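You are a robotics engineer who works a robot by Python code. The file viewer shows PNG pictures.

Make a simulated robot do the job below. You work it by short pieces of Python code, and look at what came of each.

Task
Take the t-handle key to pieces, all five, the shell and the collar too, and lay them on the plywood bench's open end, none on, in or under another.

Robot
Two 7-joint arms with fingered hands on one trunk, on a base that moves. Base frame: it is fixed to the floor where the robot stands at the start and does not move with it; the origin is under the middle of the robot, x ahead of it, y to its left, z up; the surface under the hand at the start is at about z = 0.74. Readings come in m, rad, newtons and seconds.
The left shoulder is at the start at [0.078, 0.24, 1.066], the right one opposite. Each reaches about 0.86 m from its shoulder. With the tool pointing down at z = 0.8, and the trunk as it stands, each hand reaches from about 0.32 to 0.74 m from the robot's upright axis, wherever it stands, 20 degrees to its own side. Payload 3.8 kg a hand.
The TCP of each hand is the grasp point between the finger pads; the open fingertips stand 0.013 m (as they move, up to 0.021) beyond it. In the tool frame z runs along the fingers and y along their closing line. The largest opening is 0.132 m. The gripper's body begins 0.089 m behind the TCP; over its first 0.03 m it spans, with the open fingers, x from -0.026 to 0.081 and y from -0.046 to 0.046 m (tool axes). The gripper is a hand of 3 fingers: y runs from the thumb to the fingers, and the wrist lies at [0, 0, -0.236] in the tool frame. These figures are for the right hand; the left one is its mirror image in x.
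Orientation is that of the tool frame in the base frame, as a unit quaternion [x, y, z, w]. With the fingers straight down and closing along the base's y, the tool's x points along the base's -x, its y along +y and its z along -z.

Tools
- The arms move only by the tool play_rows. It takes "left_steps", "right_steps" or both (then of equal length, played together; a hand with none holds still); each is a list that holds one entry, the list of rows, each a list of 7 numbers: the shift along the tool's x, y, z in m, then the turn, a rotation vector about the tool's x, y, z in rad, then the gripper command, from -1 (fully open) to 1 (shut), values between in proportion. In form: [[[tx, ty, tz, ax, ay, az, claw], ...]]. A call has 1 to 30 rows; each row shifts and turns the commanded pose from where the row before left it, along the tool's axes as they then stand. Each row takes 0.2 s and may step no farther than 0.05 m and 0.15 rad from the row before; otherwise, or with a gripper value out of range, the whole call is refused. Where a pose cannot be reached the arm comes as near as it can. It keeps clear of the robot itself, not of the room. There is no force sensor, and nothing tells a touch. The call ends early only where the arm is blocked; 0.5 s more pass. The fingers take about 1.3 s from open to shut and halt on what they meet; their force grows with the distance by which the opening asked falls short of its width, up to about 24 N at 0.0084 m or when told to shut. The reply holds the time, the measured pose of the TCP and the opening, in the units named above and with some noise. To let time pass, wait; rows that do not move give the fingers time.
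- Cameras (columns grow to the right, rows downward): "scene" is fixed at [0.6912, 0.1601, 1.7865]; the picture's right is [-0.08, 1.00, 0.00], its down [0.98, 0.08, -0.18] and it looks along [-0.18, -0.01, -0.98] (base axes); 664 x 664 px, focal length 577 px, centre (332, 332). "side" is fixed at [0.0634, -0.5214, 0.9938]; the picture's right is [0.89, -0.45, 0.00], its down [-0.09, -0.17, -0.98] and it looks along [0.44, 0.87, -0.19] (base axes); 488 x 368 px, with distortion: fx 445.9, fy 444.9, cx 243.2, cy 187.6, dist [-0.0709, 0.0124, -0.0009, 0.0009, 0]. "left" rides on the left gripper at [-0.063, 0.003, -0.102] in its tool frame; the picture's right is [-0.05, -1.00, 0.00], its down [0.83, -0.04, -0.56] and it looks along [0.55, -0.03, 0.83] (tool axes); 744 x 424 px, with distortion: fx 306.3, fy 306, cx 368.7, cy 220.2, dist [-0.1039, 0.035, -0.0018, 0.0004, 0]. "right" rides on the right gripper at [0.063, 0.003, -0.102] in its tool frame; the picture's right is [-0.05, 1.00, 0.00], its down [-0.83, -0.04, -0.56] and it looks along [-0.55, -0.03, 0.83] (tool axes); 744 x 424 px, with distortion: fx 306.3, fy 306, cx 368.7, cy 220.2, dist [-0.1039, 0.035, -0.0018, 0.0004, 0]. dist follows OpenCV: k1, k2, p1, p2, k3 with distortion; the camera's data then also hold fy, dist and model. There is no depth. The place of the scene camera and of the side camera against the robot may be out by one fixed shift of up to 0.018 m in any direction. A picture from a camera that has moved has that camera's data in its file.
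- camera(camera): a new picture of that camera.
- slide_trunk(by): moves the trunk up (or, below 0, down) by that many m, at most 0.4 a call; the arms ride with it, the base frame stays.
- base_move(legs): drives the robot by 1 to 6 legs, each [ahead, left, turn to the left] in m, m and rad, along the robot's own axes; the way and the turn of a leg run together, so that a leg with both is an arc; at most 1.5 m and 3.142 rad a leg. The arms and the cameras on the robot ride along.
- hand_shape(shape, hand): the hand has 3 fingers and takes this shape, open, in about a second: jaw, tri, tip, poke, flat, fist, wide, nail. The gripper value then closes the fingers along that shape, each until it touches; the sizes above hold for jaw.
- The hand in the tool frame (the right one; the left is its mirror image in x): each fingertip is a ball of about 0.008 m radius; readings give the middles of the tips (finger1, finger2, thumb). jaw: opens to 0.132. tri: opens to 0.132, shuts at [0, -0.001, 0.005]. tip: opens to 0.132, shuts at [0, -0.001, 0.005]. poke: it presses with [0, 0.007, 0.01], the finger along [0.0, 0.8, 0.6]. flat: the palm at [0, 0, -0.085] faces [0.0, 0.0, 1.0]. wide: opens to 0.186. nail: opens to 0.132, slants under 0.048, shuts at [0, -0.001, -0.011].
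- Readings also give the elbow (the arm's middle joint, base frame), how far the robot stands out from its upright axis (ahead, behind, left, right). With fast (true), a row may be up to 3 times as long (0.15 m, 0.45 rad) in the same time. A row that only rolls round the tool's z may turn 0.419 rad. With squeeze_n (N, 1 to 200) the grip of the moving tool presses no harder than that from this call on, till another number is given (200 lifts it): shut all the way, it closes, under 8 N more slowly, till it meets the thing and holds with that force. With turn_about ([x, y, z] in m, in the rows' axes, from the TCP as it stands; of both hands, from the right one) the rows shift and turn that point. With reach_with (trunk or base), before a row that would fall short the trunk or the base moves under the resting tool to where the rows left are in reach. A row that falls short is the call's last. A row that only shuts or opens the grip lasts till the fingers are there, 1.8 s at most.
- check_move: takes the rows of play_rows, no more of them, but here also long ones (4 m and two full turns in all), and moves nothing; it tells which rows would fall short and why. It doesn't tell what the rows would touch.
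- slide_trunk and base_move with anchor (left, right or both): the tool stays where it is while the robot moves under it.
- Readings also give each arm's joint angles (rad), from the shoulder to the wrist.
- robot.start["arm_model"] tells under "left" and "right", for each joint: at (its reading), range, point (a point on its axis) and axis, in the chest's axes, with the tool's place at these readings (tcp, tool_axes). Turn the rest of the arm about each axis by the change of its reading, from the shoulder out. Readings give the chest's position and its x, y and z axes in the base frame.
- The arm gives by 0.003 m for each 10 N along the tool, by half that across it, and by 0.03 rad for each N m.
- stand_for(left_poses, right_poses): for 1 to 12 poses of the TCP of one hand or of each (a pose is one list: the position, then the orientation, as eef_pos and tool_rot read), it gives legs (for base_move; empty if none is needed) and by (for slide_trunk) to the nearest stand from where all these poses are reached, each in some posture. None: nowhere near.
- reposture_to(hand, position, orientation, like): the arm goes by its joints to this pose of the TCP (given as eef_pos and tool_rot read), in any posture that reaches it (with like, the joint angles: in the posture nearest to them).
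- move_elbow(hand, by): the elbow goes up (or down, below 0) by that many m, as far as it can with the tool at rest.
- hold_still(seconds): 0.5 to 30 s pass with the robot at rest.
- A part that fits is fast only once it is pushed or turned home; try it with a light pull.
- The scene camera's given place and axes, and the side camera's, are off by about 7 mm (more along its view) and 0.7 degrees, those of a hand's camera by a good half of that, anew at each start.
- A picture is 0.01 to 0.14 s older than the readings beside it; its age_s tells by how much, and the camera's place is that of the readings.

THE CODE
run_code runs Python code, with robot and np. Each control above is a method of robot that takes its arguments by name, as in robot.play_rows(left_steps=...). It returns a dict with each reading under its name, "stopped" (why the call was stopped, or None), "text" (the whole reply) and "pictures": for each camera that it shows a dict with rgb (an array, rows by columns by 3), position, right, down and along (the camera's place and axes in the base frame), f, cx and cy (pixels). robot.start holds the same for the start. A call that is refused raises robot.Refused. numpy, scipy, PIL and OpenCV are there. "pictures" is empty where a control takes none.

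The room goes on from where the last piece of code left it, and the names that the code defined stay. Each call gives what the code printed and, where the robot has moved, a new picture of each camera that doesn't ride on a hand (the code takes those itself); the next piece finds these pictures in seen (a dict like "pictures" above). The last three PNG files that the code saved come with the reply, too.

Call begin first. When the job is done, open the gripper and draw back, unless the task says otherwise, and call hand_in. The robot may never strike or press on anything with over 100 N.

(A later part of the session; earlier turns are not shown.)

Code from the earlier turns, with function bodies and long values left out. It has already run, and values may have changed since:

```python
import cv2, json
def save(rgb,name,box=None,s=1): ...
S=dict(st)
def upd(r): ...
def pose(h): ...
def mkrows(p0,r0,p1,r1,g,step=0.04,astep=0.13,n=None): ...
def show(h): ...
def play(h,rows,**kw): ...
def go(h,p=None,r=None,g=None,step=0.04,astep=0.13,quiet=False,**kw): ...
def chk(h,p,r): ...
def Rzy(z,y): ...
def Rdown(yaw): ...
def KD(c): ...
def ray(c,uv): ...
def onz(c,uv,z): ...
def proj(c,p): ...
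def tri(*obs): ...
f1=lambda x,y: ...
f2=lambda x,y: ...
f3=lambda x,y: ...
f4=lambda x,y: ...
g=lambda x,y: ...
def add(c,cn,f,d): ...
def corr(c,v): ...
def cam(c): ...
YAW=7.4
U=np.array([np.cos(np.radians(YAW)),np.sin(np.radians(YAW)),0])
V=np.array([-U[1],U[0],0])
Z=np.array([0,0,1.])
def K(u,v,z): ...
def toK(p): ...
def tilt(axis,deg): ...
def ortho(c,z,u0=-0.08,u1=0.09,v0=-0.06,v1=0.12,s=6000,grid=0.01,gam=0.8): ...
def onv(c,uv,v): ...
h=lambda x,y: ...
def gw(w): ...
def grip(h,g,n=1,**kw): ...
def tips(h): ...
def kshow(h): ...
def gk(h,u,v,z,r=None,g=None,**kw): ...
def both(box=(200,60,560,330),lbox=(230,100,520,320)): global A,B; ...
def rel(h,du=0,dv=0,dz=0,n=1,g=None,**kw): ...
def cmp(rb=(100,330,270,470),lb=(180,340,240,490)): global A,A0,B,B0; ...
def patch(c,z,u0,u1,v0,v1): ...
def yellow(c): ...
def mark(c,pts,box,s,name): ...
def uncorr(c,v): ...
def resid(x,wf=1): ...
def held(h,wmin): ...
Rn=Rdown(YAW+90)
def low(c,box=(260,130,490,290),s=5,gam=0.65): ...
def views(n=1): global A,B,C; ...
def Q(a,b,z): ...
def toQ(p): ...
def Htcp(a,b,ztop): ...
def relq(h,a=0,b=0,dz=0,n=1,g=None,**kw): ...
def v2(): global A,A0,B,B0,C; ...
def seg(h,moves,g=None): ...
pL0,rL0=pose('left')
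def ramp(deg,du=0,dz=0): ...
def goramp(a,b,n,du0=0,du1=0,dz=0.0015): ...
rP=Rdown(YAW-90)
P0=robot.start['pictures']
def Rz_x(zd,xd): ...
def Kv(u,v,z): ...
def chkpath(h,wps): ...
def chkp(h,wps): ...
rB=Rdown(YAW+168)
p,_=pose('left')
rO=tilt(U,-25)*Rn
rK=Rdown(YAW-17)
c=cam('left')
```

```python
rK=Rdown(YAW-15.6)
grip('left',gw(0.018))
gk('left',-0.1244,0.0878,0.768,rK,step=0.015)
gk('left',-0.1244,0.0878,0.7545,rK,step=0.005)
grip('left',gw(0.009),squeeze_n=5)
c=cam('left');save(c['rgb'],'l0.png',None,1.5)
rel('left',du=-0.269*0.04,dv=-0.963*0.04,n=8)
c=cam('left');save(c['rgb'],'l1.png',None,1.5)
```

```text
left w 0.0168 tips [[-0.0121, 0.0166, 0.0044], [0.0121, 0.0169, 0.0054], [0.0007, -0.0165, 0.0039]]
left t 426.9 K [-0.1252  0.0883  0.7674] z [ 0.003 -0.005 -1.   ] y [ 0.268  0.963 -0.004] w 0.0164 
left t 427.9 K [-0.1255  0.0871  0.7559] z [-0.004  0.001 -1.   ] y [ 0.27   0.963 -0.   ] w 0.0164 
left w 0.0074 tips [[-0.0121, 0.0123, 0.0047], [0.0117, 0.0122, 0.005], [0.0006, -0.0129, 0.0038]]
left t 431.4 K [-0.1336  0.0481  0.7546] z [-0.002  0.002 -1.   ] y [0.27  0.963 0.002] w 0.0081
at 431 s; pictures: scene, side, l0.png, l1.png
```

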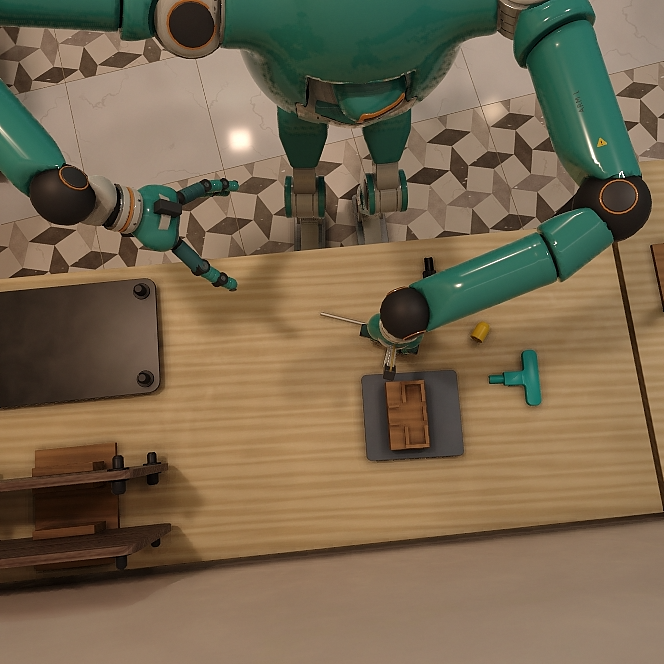

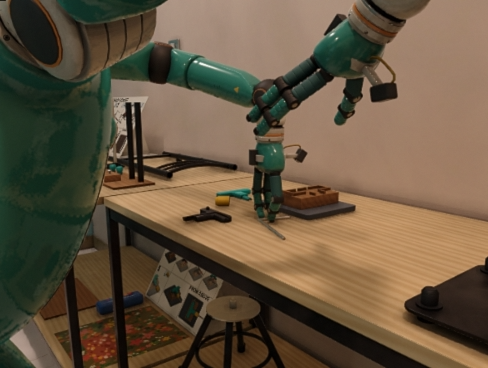

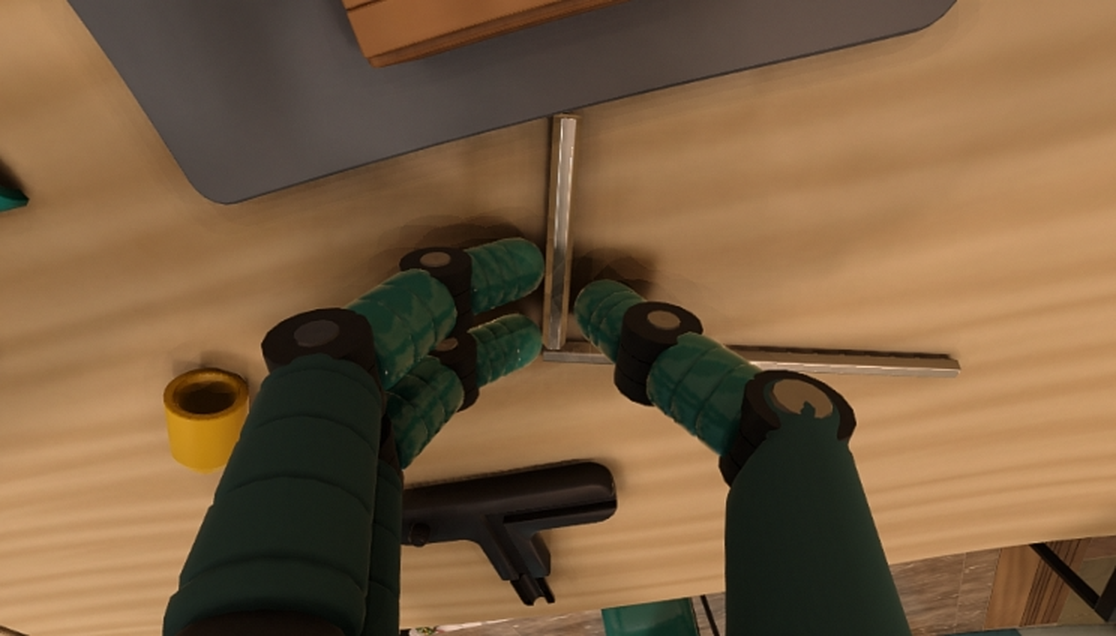

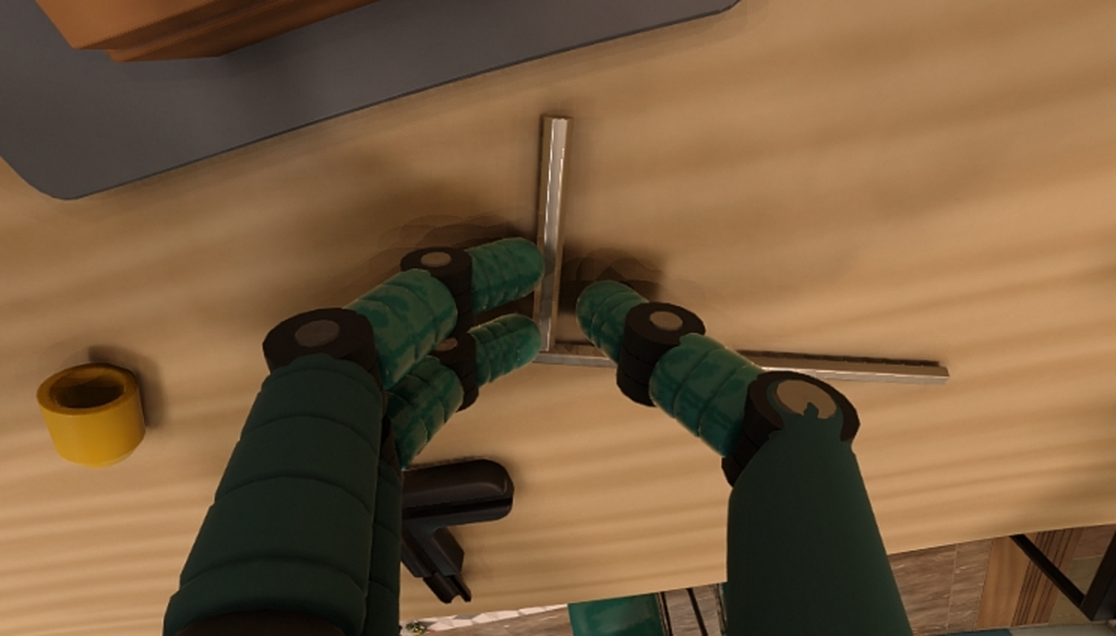

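```python
rel('left',du=-0.269*0.07,dv=-0.963*0.07,n=12)
grip('left',gw(0.02))
rel('left',dz=0.05,n=4)
gk('left',-0.212,0.158,0.80,rP,step=0.03)
grip('left',gw(0.05))
c=cam('left');save(ortho(c,0.755,-0.30,-0.12,0.06,0.25,s=6000,gam=0.6),'o.png')
```

```text
left t 434.3 K [-0.1537 -0.0188  0.7553] z [-0.002  0.002 -1.   ] y [0.27  0.963 0.002] w 0.0081 
left w 0.0192 tips [[-0.0118, 0.0177, 0.0061], [0.012, 0.0184, 0.0056], [-0.0001, -0.0193, 0.0036]]
left t 436.1 K [-0.1532 -0.0174  0.8053] z [-0.002  0.    -1.   ] y [ 0.27   0.963 -0.   ] w 0.0195 
left t 438.5 K [-0.2143  0.157   0.7999] z [-0.001  0.002 -1.   ] y [ 1.    -0.005 -0.001] w 0.0195 
left w 0.0482 tips [[-0.0113, 0.0317, 0.0056], [0.0118, 0.032, 0.0049], [-0.0004, -0.0339, 0.0042]]
at 439 s; pictures: scene, side, o.png
```

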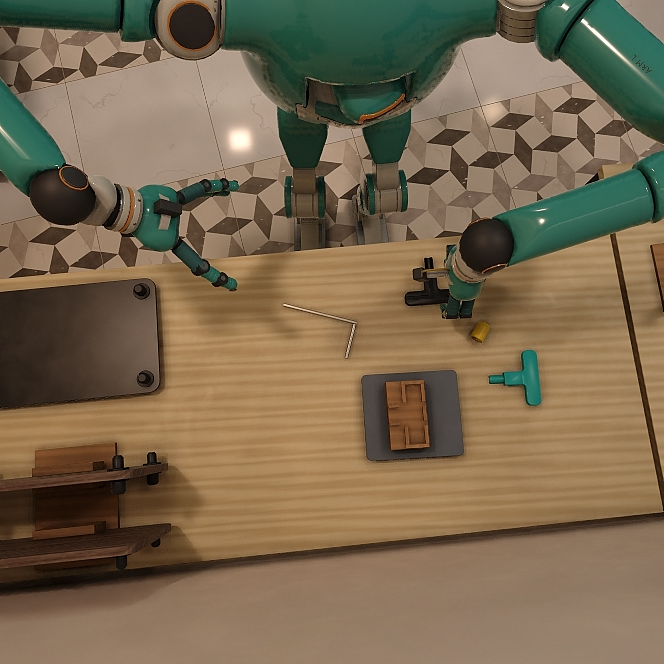

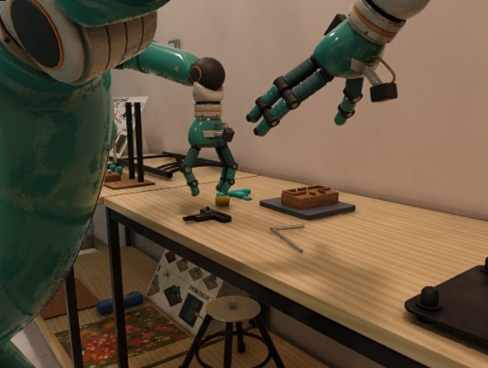

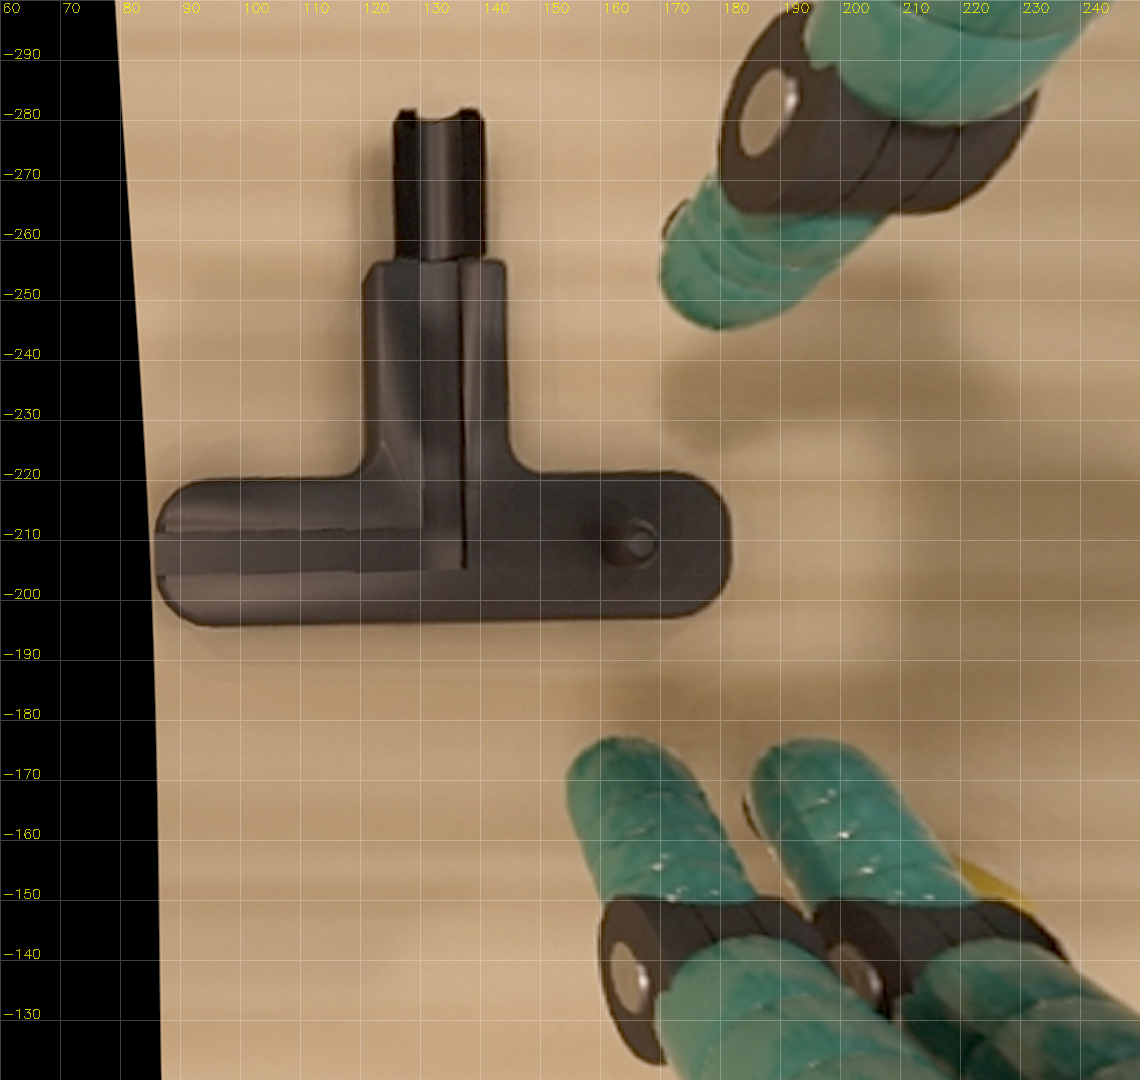

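```python
grip('left',gw(0.038))
gk('left',-0.213,0.158,0.77,rP,step=0.015)
gk('left',-0.213,0.158,0.753,rP,step=0.006)
grip('left',1,squeeze_n=10)
rel('left',dz=0.012,n=3)
held('left',0.016)
gk('left',-0.152,0.120,0.765,rP,step=0.012)
held('left',0.016)
gk('left',-0.152,0.120,0.753,rP,step=0.004)
grip('left',gw(0.036))
rel('left',dz=0.06,n=5)
c=cam('left');save(c['rgb'],'l1.png',None,1.6)
```

```text
left w 0.0379 tips [[-0.0118, 0.0271, 0.0051], [0.0118, 0.0274, 0.0049], [-0.0001, -0.0276, 0.0044]]
left t 440.9 K [-0.2109  0.1581  0.7712] z [ 0.002  0.001 -1.   ] y [ 1.    -0.     0.002] w 0.0384 
left t 442.0 K [-0.2129  0.1562  0.7534] z [ 0.004  0.001 -1.   ] y [ 1.    -0.002  0.004] w 0.0384 
left w 0.0254 tips [[-0.0119, 0.0204, 0.0051], [0.012, 0.0211, 0.0052], [0.0, -0.0223, 0.0041]]
left t 443.7 K [-0.2125  0.1574  0.7655] z [ 0.002  0.001 -1.   ] y [ 1.    -0.002  0.002] w 0.0222 
left t 445.4 K [-0.1535  0.1192  0.7643] z [ 0.     0.003 -1.   ] y [ 1.    -0.002  0.   ] w 0.0222 
left t 446.3 K [-0.1508  0.1219  0.7541] z [-0.    -0.003 -1.   ] y [ 1.     0.005 -0.   ] w 0.0224 
left w 0.0354 tips [[-0.0115, 0.0258, 0.0055], [0.0123, 0.0257, 0.0049], [-0.0003, -0.0242, 0.0028]]
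left t 449.3 K [-0.1505  0.1223  0.8144] z [ 0.003 -0.003 -1.   ] y [1.    0.005 0.003] w 0.0353
at 449 s; pictures: scene, side, l1.png
```

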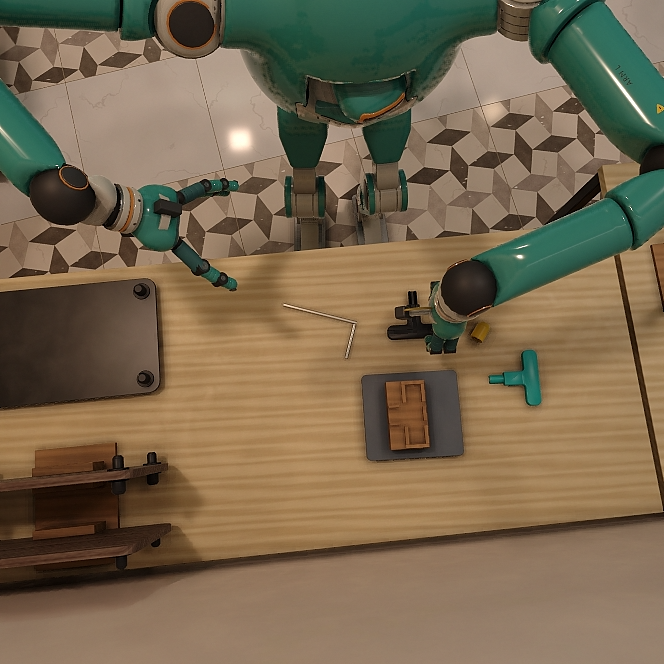

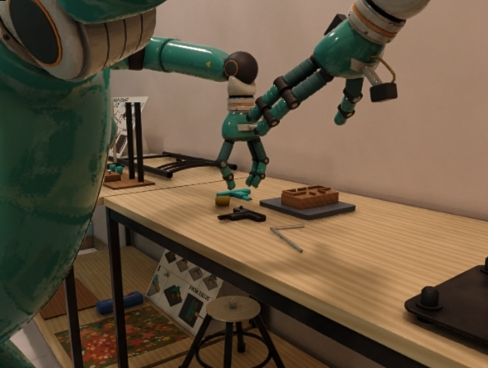

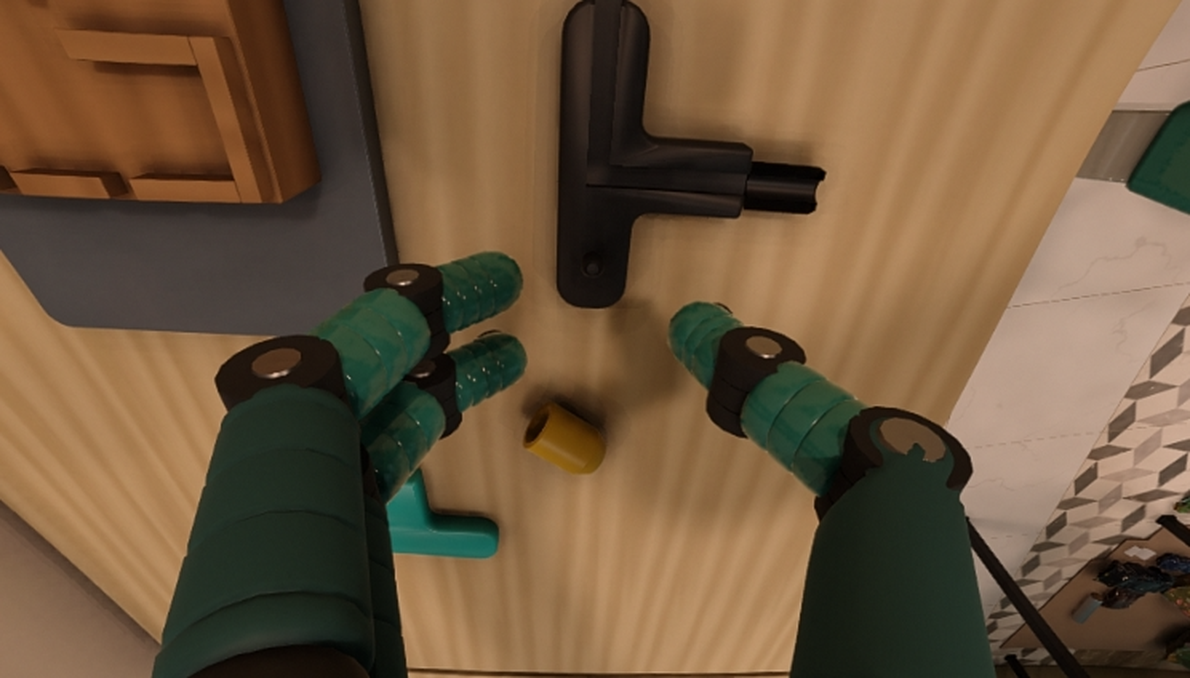

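```python
rel('left',dz=0.08,n=3)
grip('left',-1)
gk('left',-0.25,0.26,0.98,rL0)
upd(robot.base_move(legs=[[-0.15,0,0]])); print(S['stopped'],S['robot x, y, heading'])
a=cam('scene'); upd(robot.hold_still(seconds=8)); b=cam('scene')
d=np.abs(cv2.GaussianBlur(a['rgb'].astype('f4'),(5,5),0)-cv2.GaussianBlur(b['rgb'].astype('f4'),(5,5),0)).max(2)[270:480,270:560]
print('max change',d.max())
save(ortho(b,0.748,-0.34,0.19,-0.36,0.50,s=1600,grid=0.05),'o.png')
sd=cam('side')
save(np.hstack([P0['side']['rgb'][80:260,60:400],sd['rgb'][80:260,60:400]]),'cmp.png',None,2.4)
save(np.hstack([P0['scene']['rgb'][150:,:],b['rgb'][150:,:]]),'cmp2.png',None,1.2)
kshow('left');kshow('right')
```

```text
left t 450.3 K [-0.1508  0.123   0.893 ] z [ 0.003 -0.003 -1.   ] y [1.    0.005 0.003] w 0.0353 
left w 0.1318 tips [[-0.0121, 0.0737, 0.0049], [0.0121, 0.0743, 0.0052], [0.0001, -0.0758, 0.0036]]
left t 454.7 K [-0.2503  0.259   0.9812] z [-0.    -0.006 -1.   ] y [-0.009  1.    -0.006] w 0.1318 
None [-0.135, 0.1175, 0.147]
max change 2.0546875
left t 463.9 K [-0.4039  0.2566  0.9801] z [-0.    -0.004 -1.   ] y [-0.007  1.    -0.004] w 0.1318 
right t 463.9 K [-0.4264 -0.206   0.9605] z [-0.01   0.708 -0.706] y [-1.    -0.014  0.001] w 0.131
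at 464 s; pictures: scene, side, o.png, cmp.png, cmp2.png
```

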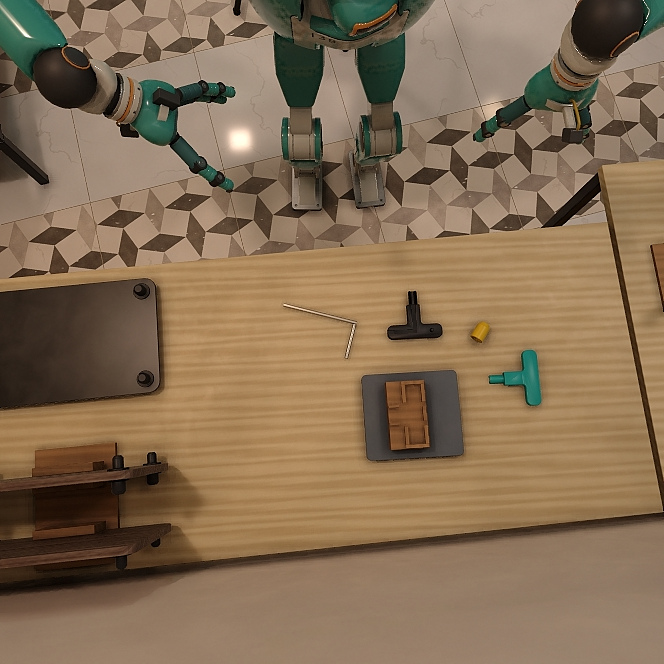

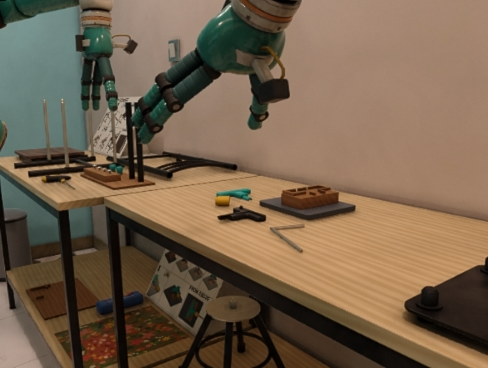

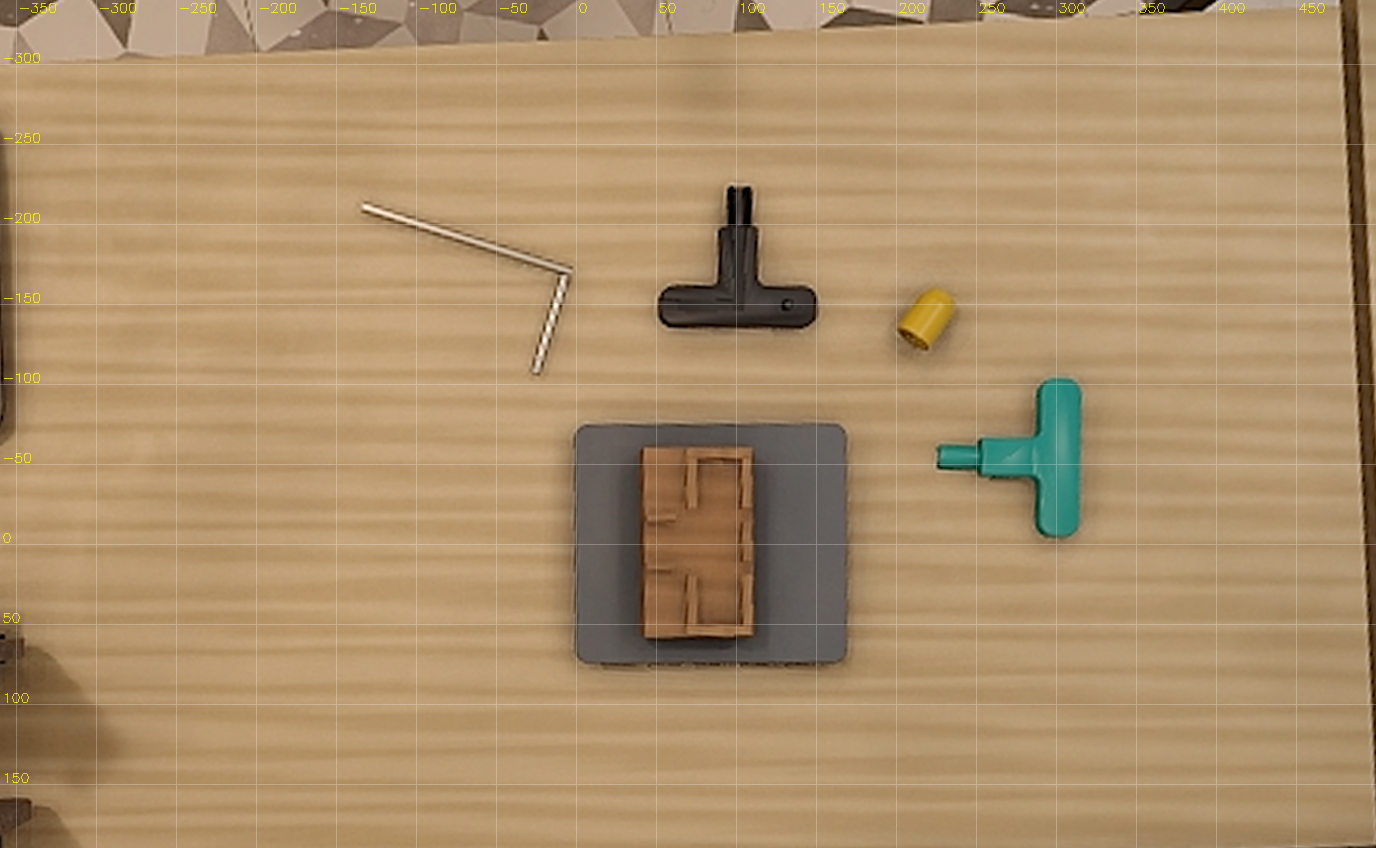

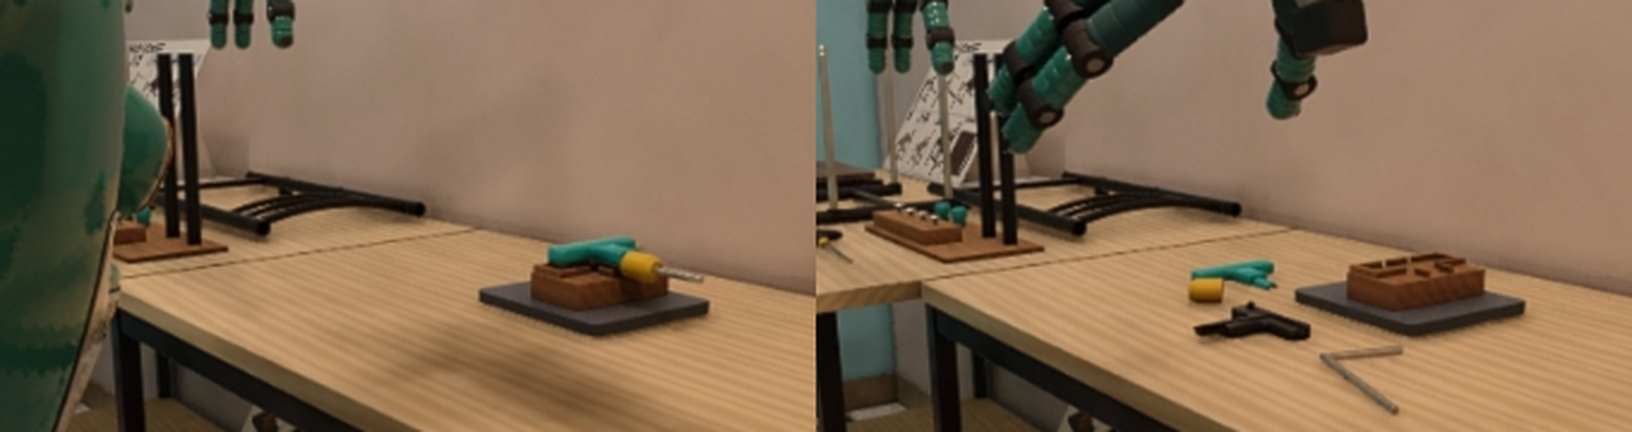

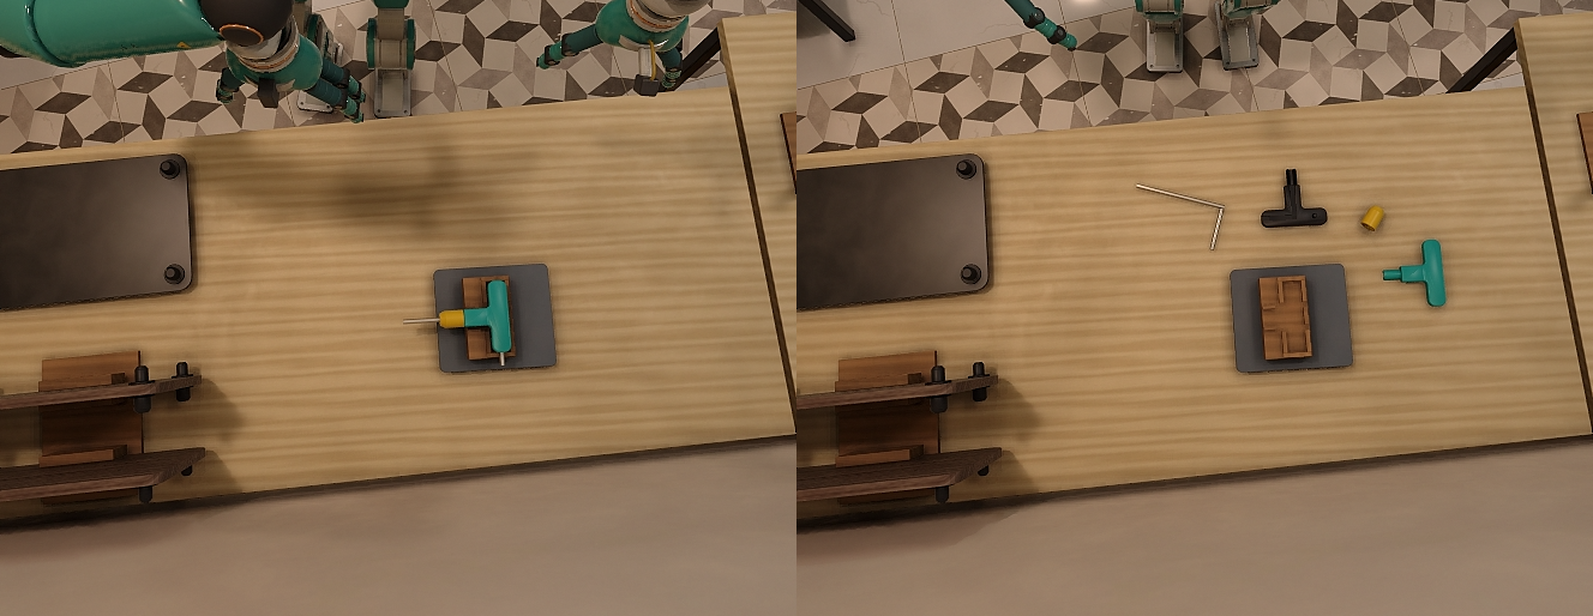

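Request:
hand_in()

```text
Handed in.
```

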